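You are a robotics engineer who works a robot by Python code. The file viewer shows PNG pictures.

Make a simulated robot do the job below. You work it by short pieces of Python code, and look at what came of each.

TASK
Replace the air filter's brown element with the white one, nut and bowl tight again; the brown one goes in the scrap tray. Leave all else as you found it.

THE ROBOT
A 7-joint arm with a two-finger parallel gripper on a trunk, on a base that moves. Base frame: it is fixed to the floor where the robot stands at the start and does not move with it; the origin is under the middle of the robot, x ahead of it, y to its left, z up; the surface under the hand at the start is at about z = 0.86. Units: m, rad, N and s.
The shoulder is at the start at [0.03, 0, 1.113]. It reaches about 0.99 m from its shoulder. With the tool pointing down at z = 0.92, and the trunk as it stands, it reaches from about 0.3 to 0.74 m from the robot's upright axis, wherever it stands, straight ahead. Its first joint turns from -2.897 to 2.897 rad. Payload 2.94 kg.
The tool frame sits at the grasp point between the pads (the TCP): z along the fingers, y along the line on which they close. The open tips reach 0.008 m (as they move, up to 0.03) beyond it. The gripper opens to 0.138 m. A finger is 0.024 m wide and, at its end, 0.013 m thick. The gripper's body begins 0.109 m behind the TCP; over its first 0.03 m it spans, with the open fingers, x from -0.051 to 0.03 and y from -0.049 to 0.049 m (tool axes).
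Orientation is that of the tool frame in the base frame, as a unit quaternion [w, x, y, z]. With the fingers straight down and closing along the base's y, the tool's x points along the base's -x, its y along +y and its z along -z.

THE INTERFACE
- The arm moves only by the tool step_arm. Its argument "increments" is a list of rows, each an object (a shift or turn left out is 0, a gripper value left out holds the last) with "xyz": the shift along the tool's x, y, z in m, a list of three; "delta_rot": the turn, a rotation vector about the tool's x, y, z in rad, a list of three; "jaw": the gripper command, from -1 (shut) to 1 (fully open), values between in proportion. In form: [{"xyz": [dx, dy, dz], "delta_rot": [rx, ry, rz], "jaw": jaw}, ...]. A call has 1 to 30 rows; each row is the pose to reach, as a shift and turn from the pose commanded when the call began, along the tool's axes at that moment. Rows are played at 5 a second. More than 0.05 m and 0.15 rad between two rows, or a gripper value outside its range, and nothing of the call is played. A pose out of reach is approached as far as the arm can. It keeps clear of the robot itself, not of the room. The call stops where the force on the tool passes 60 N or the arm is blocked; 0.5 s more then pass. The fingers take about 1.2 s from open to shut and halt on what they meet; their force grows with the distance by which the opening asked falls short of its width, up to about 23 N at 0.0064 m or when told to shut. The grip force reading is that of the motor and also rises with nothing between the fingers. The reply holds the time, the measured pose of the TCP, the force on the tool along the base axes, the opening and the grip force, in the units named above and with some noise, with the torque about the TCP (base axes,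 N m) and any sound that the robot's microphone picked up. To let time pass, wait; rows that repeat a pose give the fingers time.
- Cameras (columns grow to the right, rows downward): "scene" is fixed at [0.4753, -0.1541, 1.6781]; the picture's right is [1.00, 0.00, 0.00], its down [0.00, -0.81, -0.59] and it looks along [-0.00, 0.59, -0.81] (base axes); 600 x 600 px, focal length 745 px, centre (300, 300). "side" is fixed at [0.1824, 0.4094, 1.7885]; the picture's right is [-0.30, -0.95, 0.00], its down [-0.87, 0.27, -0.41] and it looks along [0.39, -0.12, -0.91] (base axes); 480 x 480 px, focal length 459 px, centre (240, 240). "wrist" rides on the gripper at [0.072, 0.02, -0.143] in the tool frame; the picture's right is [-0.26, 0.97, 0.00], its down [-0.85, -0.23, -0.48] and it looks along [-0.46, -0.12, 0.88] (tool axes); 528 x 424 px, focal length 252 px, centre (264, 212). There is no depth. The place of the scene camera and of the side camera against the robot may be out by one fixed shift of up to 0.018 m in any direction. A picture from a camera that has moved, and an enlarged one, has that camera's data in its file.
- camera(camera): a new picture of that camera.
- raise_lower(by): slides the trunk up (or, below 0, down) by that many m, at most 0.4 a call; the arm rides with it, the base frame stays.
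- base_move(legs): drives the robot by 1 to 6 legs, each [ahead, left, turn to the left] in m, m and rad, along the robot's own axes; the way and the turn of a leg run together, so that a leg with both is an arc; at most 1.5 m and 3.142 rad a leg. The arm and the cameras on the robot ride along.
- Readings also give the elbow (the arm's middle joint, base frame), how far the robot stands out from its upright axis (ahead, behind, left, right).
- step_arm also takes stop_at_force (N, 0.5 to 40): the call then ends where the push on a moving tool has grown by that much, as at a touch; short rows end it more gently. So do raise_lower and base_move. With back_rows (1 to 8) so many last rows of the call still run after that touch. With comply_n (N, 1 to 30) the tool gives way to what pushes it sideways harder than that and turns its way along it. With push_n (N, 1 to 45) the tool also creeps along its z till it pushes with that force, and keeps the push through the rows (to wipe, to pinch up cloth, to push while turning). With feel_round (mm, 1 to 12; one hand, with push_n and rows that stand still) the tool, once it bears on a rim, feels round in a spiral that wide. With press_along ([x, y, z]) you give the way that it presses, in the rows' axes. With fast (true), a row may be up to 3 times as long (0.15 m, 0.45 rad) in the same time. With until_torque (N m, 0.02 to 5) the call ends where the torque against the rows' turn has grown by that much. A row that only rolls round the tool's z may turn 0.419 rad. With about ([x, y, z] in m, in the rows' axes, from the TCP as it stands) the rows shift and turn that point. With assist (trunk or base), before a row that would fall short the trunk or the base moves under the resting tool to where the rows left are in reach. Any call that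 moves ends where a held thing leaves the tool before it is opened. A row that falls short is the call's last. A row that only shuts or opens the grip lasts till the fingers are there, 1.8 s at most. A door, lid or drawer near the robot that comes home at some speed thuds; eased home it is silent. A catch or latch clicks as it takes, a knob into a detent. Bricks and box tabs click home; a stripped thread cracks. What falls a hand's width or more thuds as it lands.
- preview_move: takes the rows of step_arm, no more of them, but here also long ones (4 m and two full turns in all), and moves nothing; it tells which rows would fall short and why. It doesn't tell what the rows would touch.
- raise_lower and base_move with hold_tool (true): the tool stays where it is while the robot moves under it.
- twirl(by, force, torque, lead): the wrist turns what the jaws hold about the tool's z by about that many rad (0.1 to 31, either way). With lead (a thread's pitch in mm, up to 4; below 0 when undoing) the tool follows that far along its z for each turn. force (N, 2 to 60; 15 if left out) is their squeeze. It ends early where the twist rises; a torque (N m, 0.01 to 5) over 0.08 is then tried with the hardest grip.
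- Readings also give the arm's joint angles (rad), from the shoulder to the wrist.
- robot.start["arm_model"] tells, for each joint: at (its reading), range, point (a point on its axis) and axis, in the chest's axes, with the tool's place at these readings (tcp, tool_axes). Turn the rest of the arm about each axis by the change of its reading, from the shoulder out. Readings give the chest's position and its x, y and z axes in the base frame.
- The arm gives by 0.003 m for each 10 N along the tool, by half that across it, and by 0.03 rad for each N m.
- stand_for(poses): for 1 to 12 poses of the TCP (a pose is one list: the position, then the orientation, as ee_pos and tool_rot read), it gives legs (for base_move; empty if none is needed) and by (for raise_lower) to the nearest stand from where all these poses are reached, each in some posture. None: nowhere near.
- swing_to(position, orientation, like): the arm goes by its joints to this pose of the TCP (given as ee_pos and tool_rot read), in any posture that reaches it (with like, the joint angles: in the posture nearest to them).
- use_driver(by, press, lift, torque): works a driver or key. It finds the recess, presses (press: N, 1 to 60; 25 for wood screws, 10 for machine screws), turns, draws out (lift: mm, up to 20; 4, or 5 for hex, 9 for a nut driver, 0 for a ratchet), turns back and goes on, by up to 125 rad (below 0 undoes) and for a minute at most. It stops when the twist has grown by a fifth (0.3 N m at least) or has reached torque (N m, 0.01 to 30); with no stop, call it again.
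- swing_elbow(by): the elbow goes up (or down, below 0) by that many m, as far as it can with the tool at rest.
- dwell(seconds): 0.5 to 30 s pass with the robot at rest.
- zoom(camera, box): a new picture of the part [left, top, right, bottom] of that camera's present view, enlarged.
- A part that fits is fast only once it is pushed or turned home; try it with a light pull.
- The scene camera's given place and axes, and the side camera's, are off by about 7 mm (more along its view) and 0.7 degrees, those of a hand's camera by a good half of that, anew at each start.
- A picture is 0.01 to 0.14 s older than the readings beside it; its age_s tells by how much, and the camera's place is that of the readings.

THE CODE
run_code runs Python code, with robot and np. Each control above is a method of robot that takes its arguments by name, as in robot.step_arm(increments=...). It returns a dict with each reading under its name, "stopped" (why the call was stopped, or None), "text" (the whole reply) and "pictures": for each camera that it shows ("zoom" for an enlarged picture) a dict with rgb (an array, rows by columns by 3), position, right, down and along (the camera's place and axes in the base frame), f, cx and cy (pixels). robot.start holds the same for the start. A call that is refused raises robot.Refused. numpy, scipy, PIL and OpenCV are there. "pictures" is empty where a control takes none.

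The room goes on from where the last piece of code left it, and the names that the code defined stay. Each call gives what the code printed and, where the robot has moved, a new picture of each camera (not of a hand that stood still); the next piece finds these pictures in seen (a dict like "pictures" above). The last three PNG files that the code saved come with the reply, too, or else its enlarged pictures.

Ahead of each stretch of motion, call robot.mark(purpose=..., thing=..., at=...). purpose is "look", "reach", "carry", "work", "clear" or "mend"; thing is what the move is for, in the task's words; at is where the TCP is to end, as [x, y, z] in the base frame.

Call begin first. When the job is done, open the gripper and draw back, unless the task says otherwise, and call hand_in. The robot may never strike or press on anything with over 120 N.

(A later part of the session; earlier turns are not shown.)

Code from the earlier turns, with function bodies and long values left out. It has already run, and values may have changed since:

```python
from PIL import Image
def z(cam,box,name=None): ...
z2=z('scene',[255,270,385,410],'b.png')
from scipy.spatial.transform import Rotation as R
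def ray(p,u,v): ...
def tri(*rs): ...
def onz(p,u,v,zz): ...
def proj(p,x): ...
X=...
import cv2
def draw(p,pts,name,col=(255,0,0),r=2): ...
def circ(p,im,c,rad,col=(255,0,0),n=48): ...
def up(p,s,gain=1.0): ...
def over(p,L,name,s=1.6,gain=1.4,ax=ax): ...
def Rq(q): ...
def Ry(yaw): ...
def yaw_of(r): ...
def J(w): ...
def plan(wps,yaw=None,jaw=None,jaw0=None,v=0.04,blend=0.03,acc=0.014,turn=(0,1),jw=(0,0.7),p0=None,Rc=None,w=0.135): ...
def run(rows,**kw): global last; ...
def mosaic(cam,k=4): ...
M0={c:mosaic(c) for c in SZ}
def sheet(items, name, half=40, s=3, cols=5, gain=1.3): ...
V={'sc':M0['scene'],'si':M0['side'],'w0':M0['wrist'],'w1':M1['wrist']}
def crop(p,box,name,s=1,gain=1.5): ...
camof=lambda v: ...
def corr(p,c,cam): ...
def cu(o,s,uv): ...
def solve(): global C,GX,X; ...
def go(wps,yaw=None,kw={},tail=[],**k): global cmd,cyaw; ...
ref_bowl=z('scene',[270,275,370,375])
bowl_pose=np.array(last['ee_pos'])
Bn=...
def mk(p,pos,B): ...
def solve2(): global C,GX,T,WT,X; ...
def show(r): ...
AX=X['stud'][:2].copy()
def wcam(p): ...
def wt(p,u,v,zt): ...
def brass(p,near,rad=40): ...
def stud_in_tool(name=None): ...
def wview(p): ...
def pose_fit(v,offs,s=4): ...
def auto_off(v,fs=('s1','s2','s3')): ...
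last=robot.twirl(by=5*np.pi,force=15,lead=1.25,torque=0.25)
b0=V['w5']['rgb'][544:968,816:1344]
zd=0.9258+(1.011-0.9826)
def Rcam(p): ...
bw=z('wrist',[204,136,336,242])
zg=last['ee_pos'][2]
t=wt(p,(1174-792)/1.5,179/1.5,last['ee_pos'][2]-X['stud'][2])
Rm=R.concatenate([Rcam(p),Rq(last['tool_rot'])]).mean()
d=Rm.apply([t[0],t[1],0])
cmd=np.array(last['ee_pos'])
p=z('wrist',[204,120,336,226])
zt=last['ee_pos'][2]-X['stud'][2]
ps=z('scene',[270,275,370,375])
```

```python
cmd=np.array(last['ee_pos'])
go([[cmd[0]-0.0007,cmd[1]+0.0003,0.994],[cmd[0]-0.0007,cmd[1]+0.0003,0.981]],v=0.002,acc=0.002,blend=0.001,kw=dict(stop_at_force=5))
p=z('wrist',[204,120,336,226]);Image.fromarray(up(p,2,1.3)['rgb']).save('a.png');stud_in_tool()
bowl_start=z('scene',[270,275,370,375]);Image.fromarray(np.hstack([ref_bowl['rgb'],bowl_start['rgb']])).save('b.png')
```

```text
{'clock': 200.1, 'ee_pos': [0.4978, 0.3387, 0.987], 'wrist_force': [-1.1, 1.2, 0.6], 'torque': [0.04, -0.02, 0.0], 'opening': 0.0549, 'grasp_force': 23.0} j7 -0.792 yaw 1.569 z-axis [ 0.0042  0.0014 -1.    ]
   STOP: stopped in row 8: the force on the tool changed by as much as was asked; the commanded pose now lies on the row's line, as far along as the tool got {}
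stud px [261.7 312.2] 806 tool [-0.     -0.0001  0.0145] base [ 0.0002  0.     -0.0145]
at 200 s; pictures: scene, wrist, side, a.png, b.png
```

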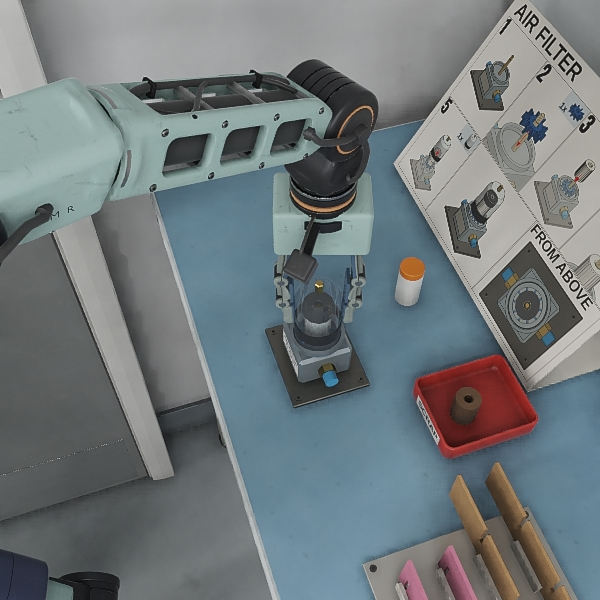

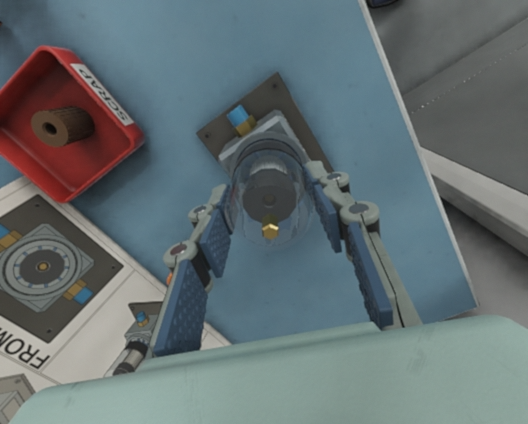

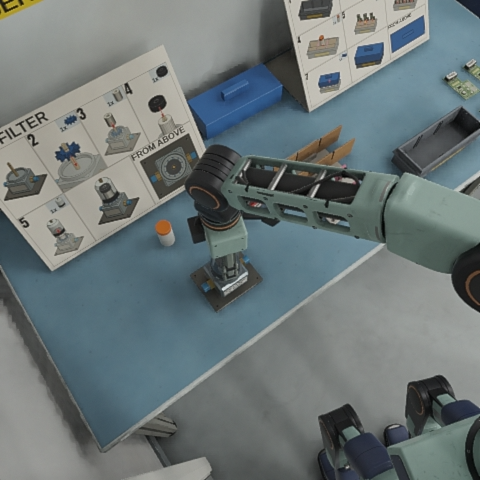

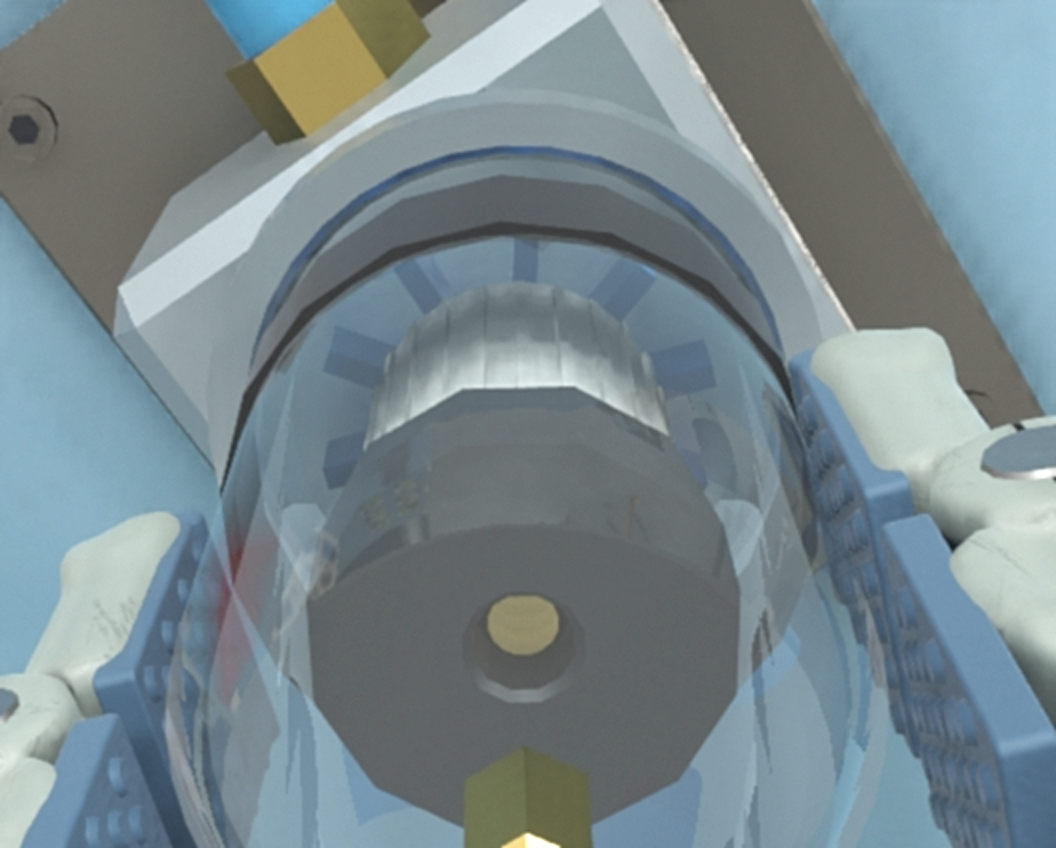

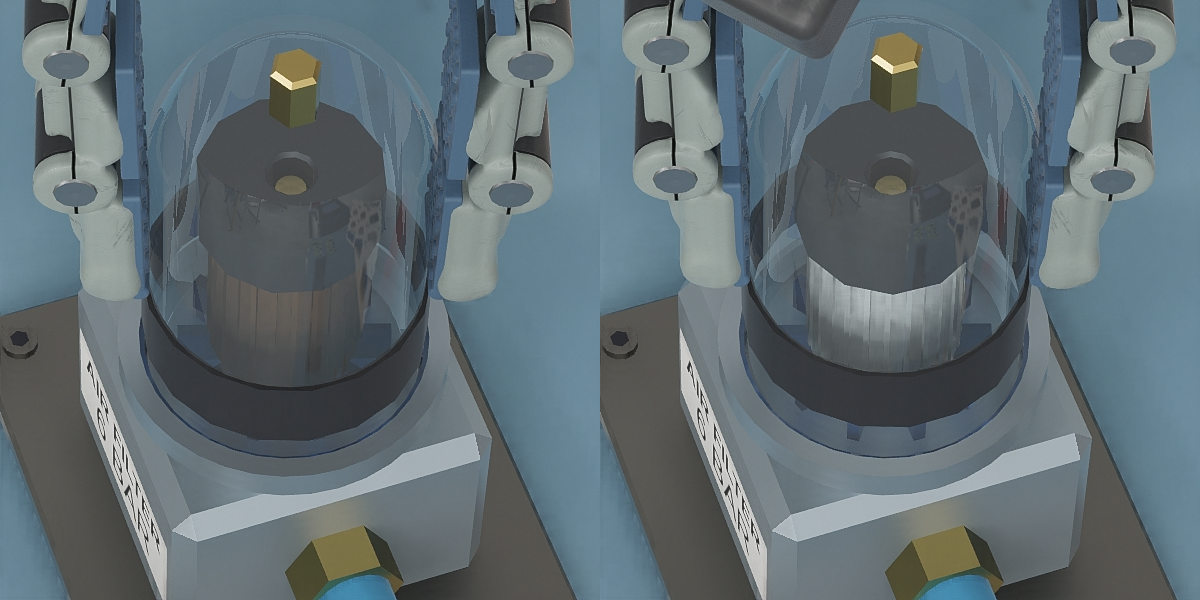

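```python
robot.mark(purpose='work',thing='bowl',at=[AX[0],AX[1],0.982])
last=robot.twirl(by=6.28,force=15,lead=2);show(last)
p=z('scene',[270,275,370,375]);Image.fromarray(np.hstack([q['rgb'][:520,80:500] for q in (bowl_start,p,ref_bowl)])).save('a.png')
stud_in_tool('b.png')
```

```text
{'clock': 211.9, 'ee_pos': [0.4969, 0.3391, 0.9833], 'wrist_force': [0.3, 0.2, 0.4], 'mean force': [0.11, -0.17, -0.28], 'torque': [0.01, -0.02, 0.01], 'opening': 0.0689, 'grasp_force': 0.1} j7 2.056 yaw -1.572 z-axis [-0.0057 -0.0028 -1.    ]
   STOP: None {'fingers rolled': 6.283, 'strokes': 3}
stud px [263.1 319.2] 700 tool [0.0004 0.0001 0.0108] base [ 0.0001  0.0003 -0.0108]
at 212 s; pictures: scene, wrist, side, a.png, b.png
```

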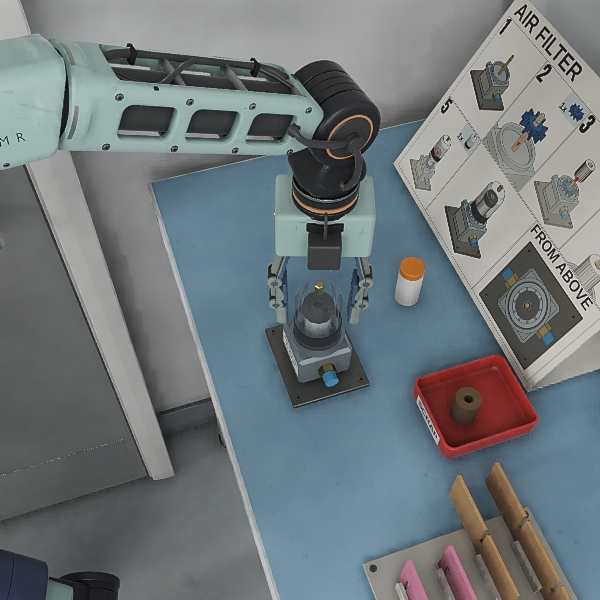

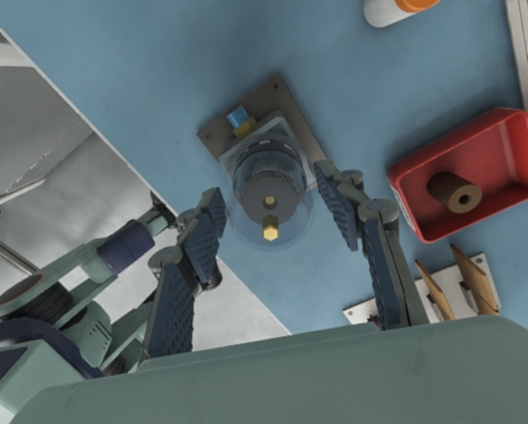

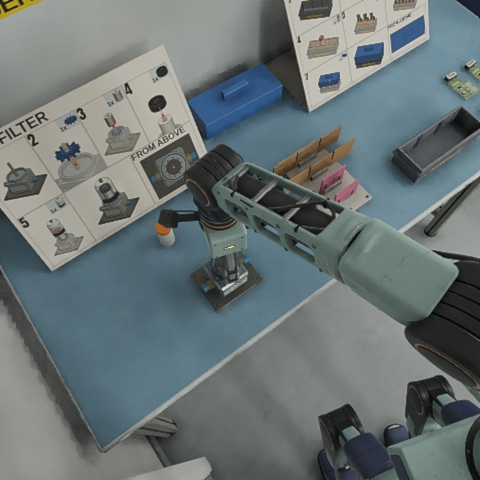

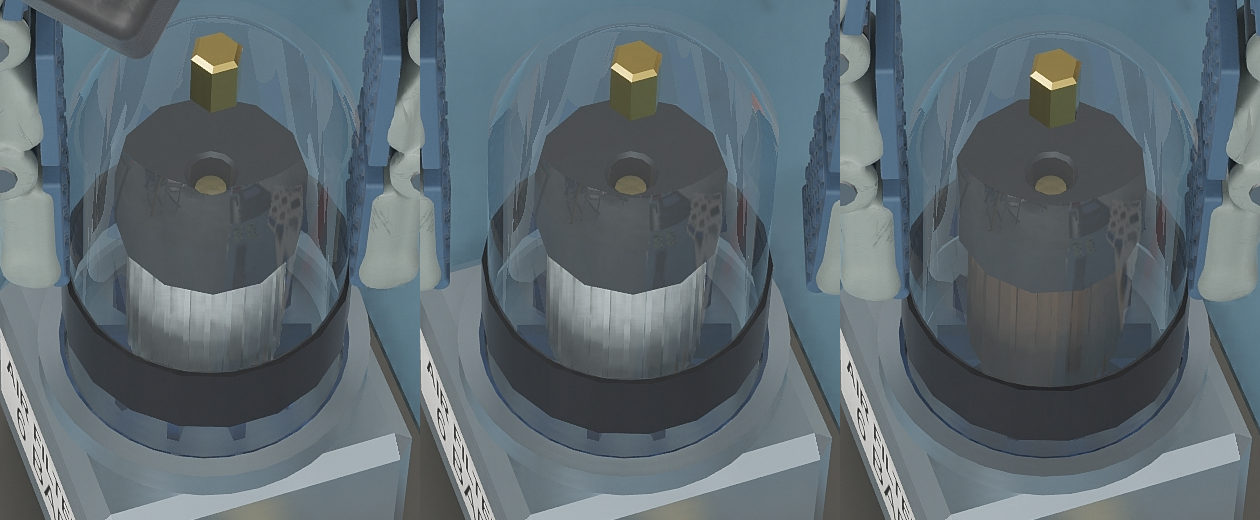

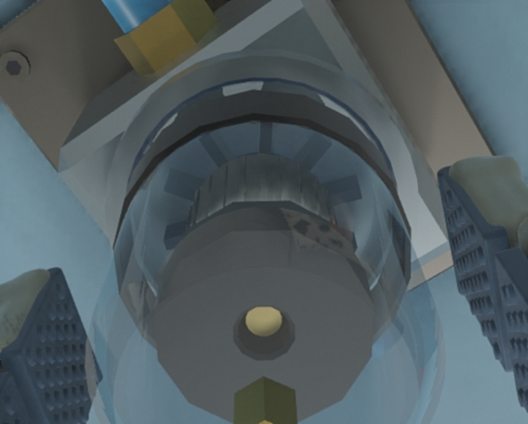

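```python
last=robot.twirl(by=10.47,force=15,lead=2,torque=0.52);show(last)
p=z('scene',[270,275,370,375]);Image.fromarray(np.hstack([q['rgb'] for q in (p,ref_bowl)])).save('a.png')
stud_in_tool('b.png')
```

```text
{'clock': 236.8, 'ee_pos': [0.4972, 0.3378, 0.982], 'wrist_force': [0.3, 0.3, -0.1], 'mean force': [-0.5, -0.08, -0.02], 'torque': [0.01, -0.02, -0.02], 'opening': 0.0684, 'grasp_force': 0.1} j7 0.204 yaw 0.491 z-axis [-0.0131 -0.0136 -0.9998]
   STOP: the twist at the wrist rose to the torque asked for {'fingers rolled': 6.248, 'strokes': 5}
stud px [261.9 325.1] 839 tool [-0.     -0.0002  0.0095] base [ 0.     -0.0003 -0.0095]
at 237 s; pictures: scene, wrist, side, a.png, b.png
```

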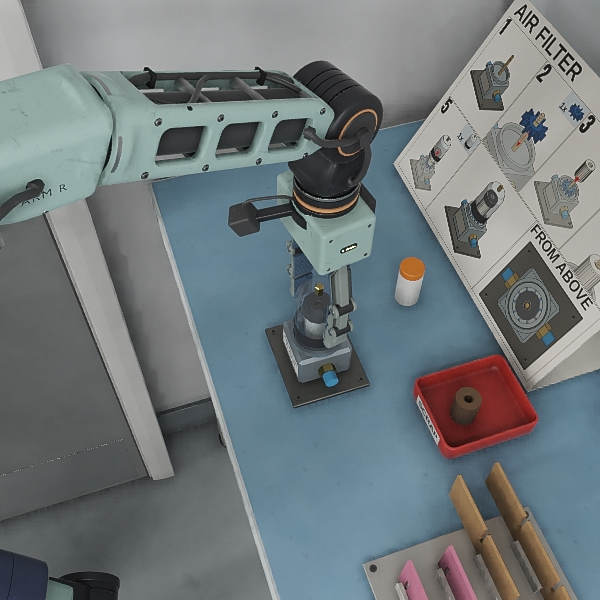

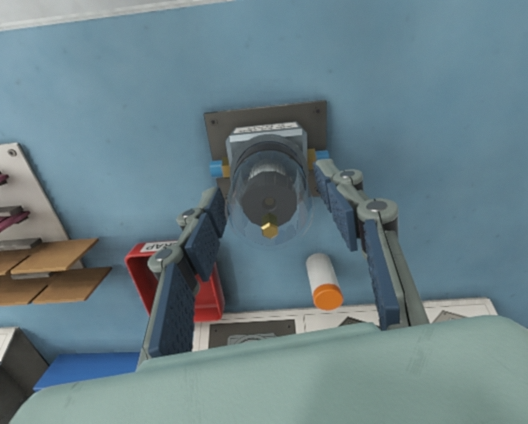

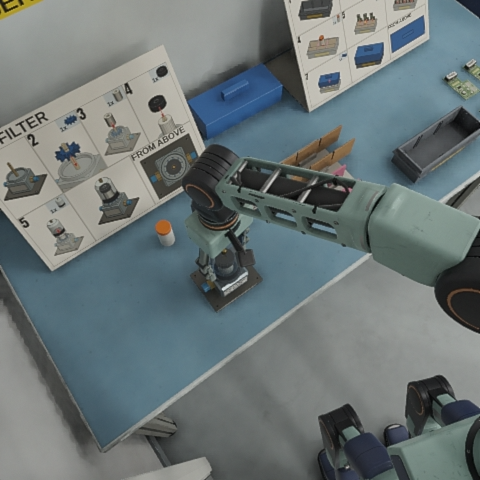

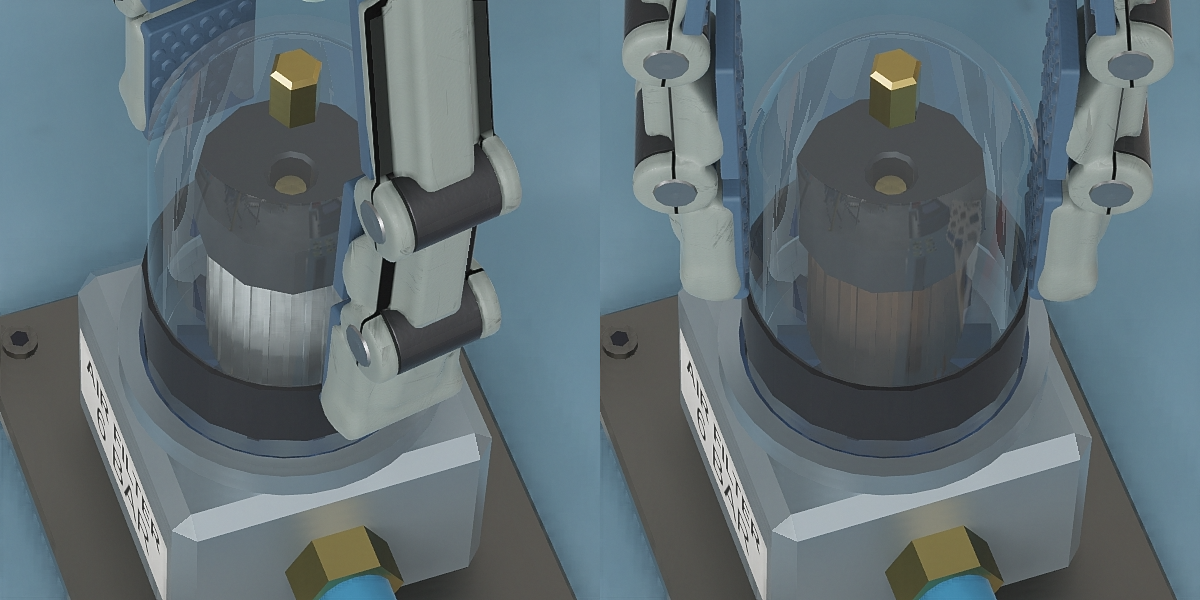

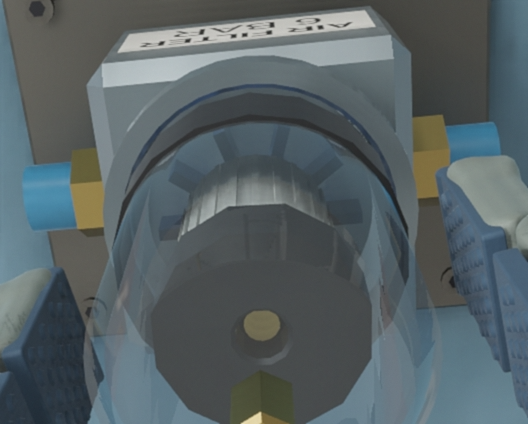

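```python
cmd=np.array(last['ee_pos'])
robot.mark(purpose='clear',thing='bowl',at=[0.45,0.32,1.15])
run(plan([[cmd[0],cmd[1],1.10],[0.45,0.32,1.15]],jaw=1,jw=(0,0.7),blend=0.04,acc=0.01))
a=z('scene',[240,230,560,550]);b=cv2.resize(M0['scene']['rgb'][920:2200,960:2240],(600,600),interpolation=cv2.INTER_AREA)
Image.fromarray(np.hstack([b,a['rgb']])).save('a.png')
p=z('scene',[255,270,385,410]);Image.fromarray(np.hstack([z2['rgb'],p['rgb']])).save('b.png')
```

```text
{'clock': 239.0, 'ee_pos': [0.4473, 0.3208, 1.1506], 'wrist_force': [0.2, -0.2, -0.1], 'torque': [0.02, 0.0, -0.01], 'opening': 0.1378, 'grasp_force': 0.2} j7 0.213 yaw 0.491 z-axis [-0.0131 -0.0136 -0.9998]
at 239 s; pictures: scene, wrist, side, a.png, b.png
```

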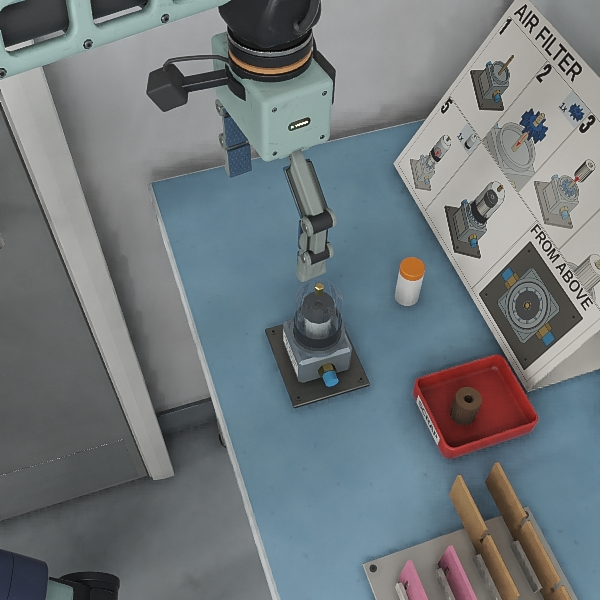

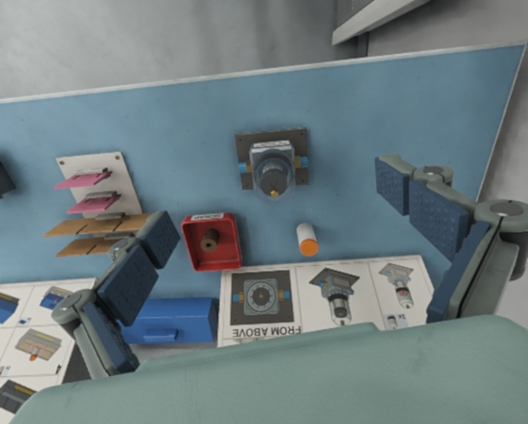

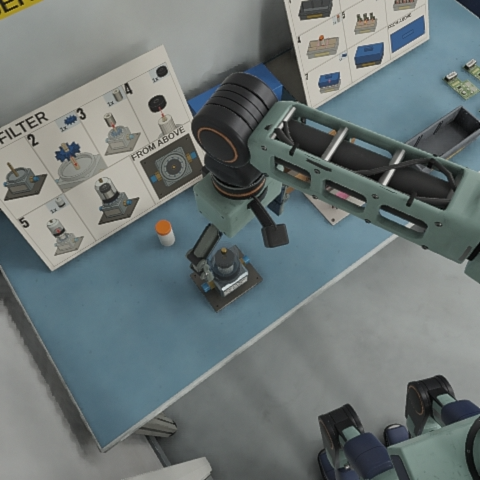

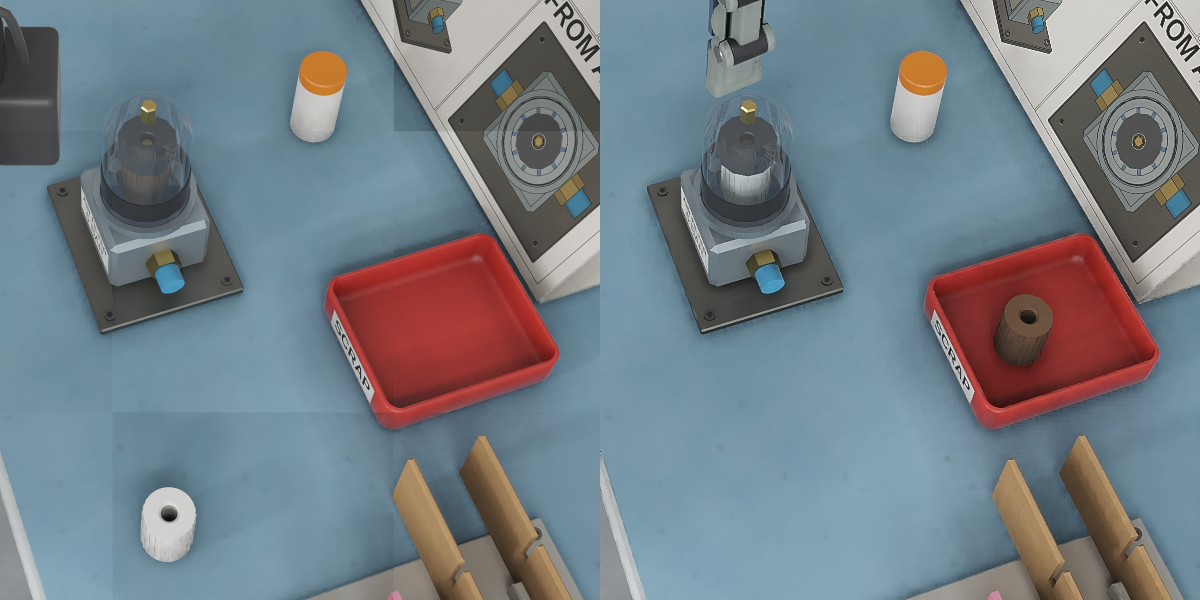

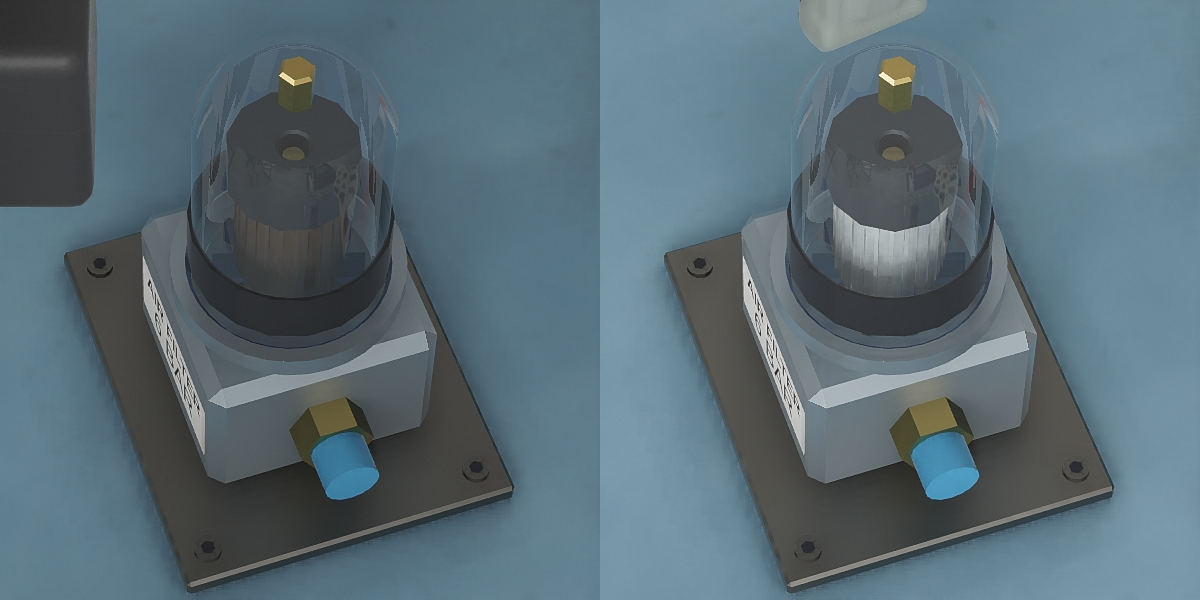

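Request:
hand_in()

```text
Handed in.
```

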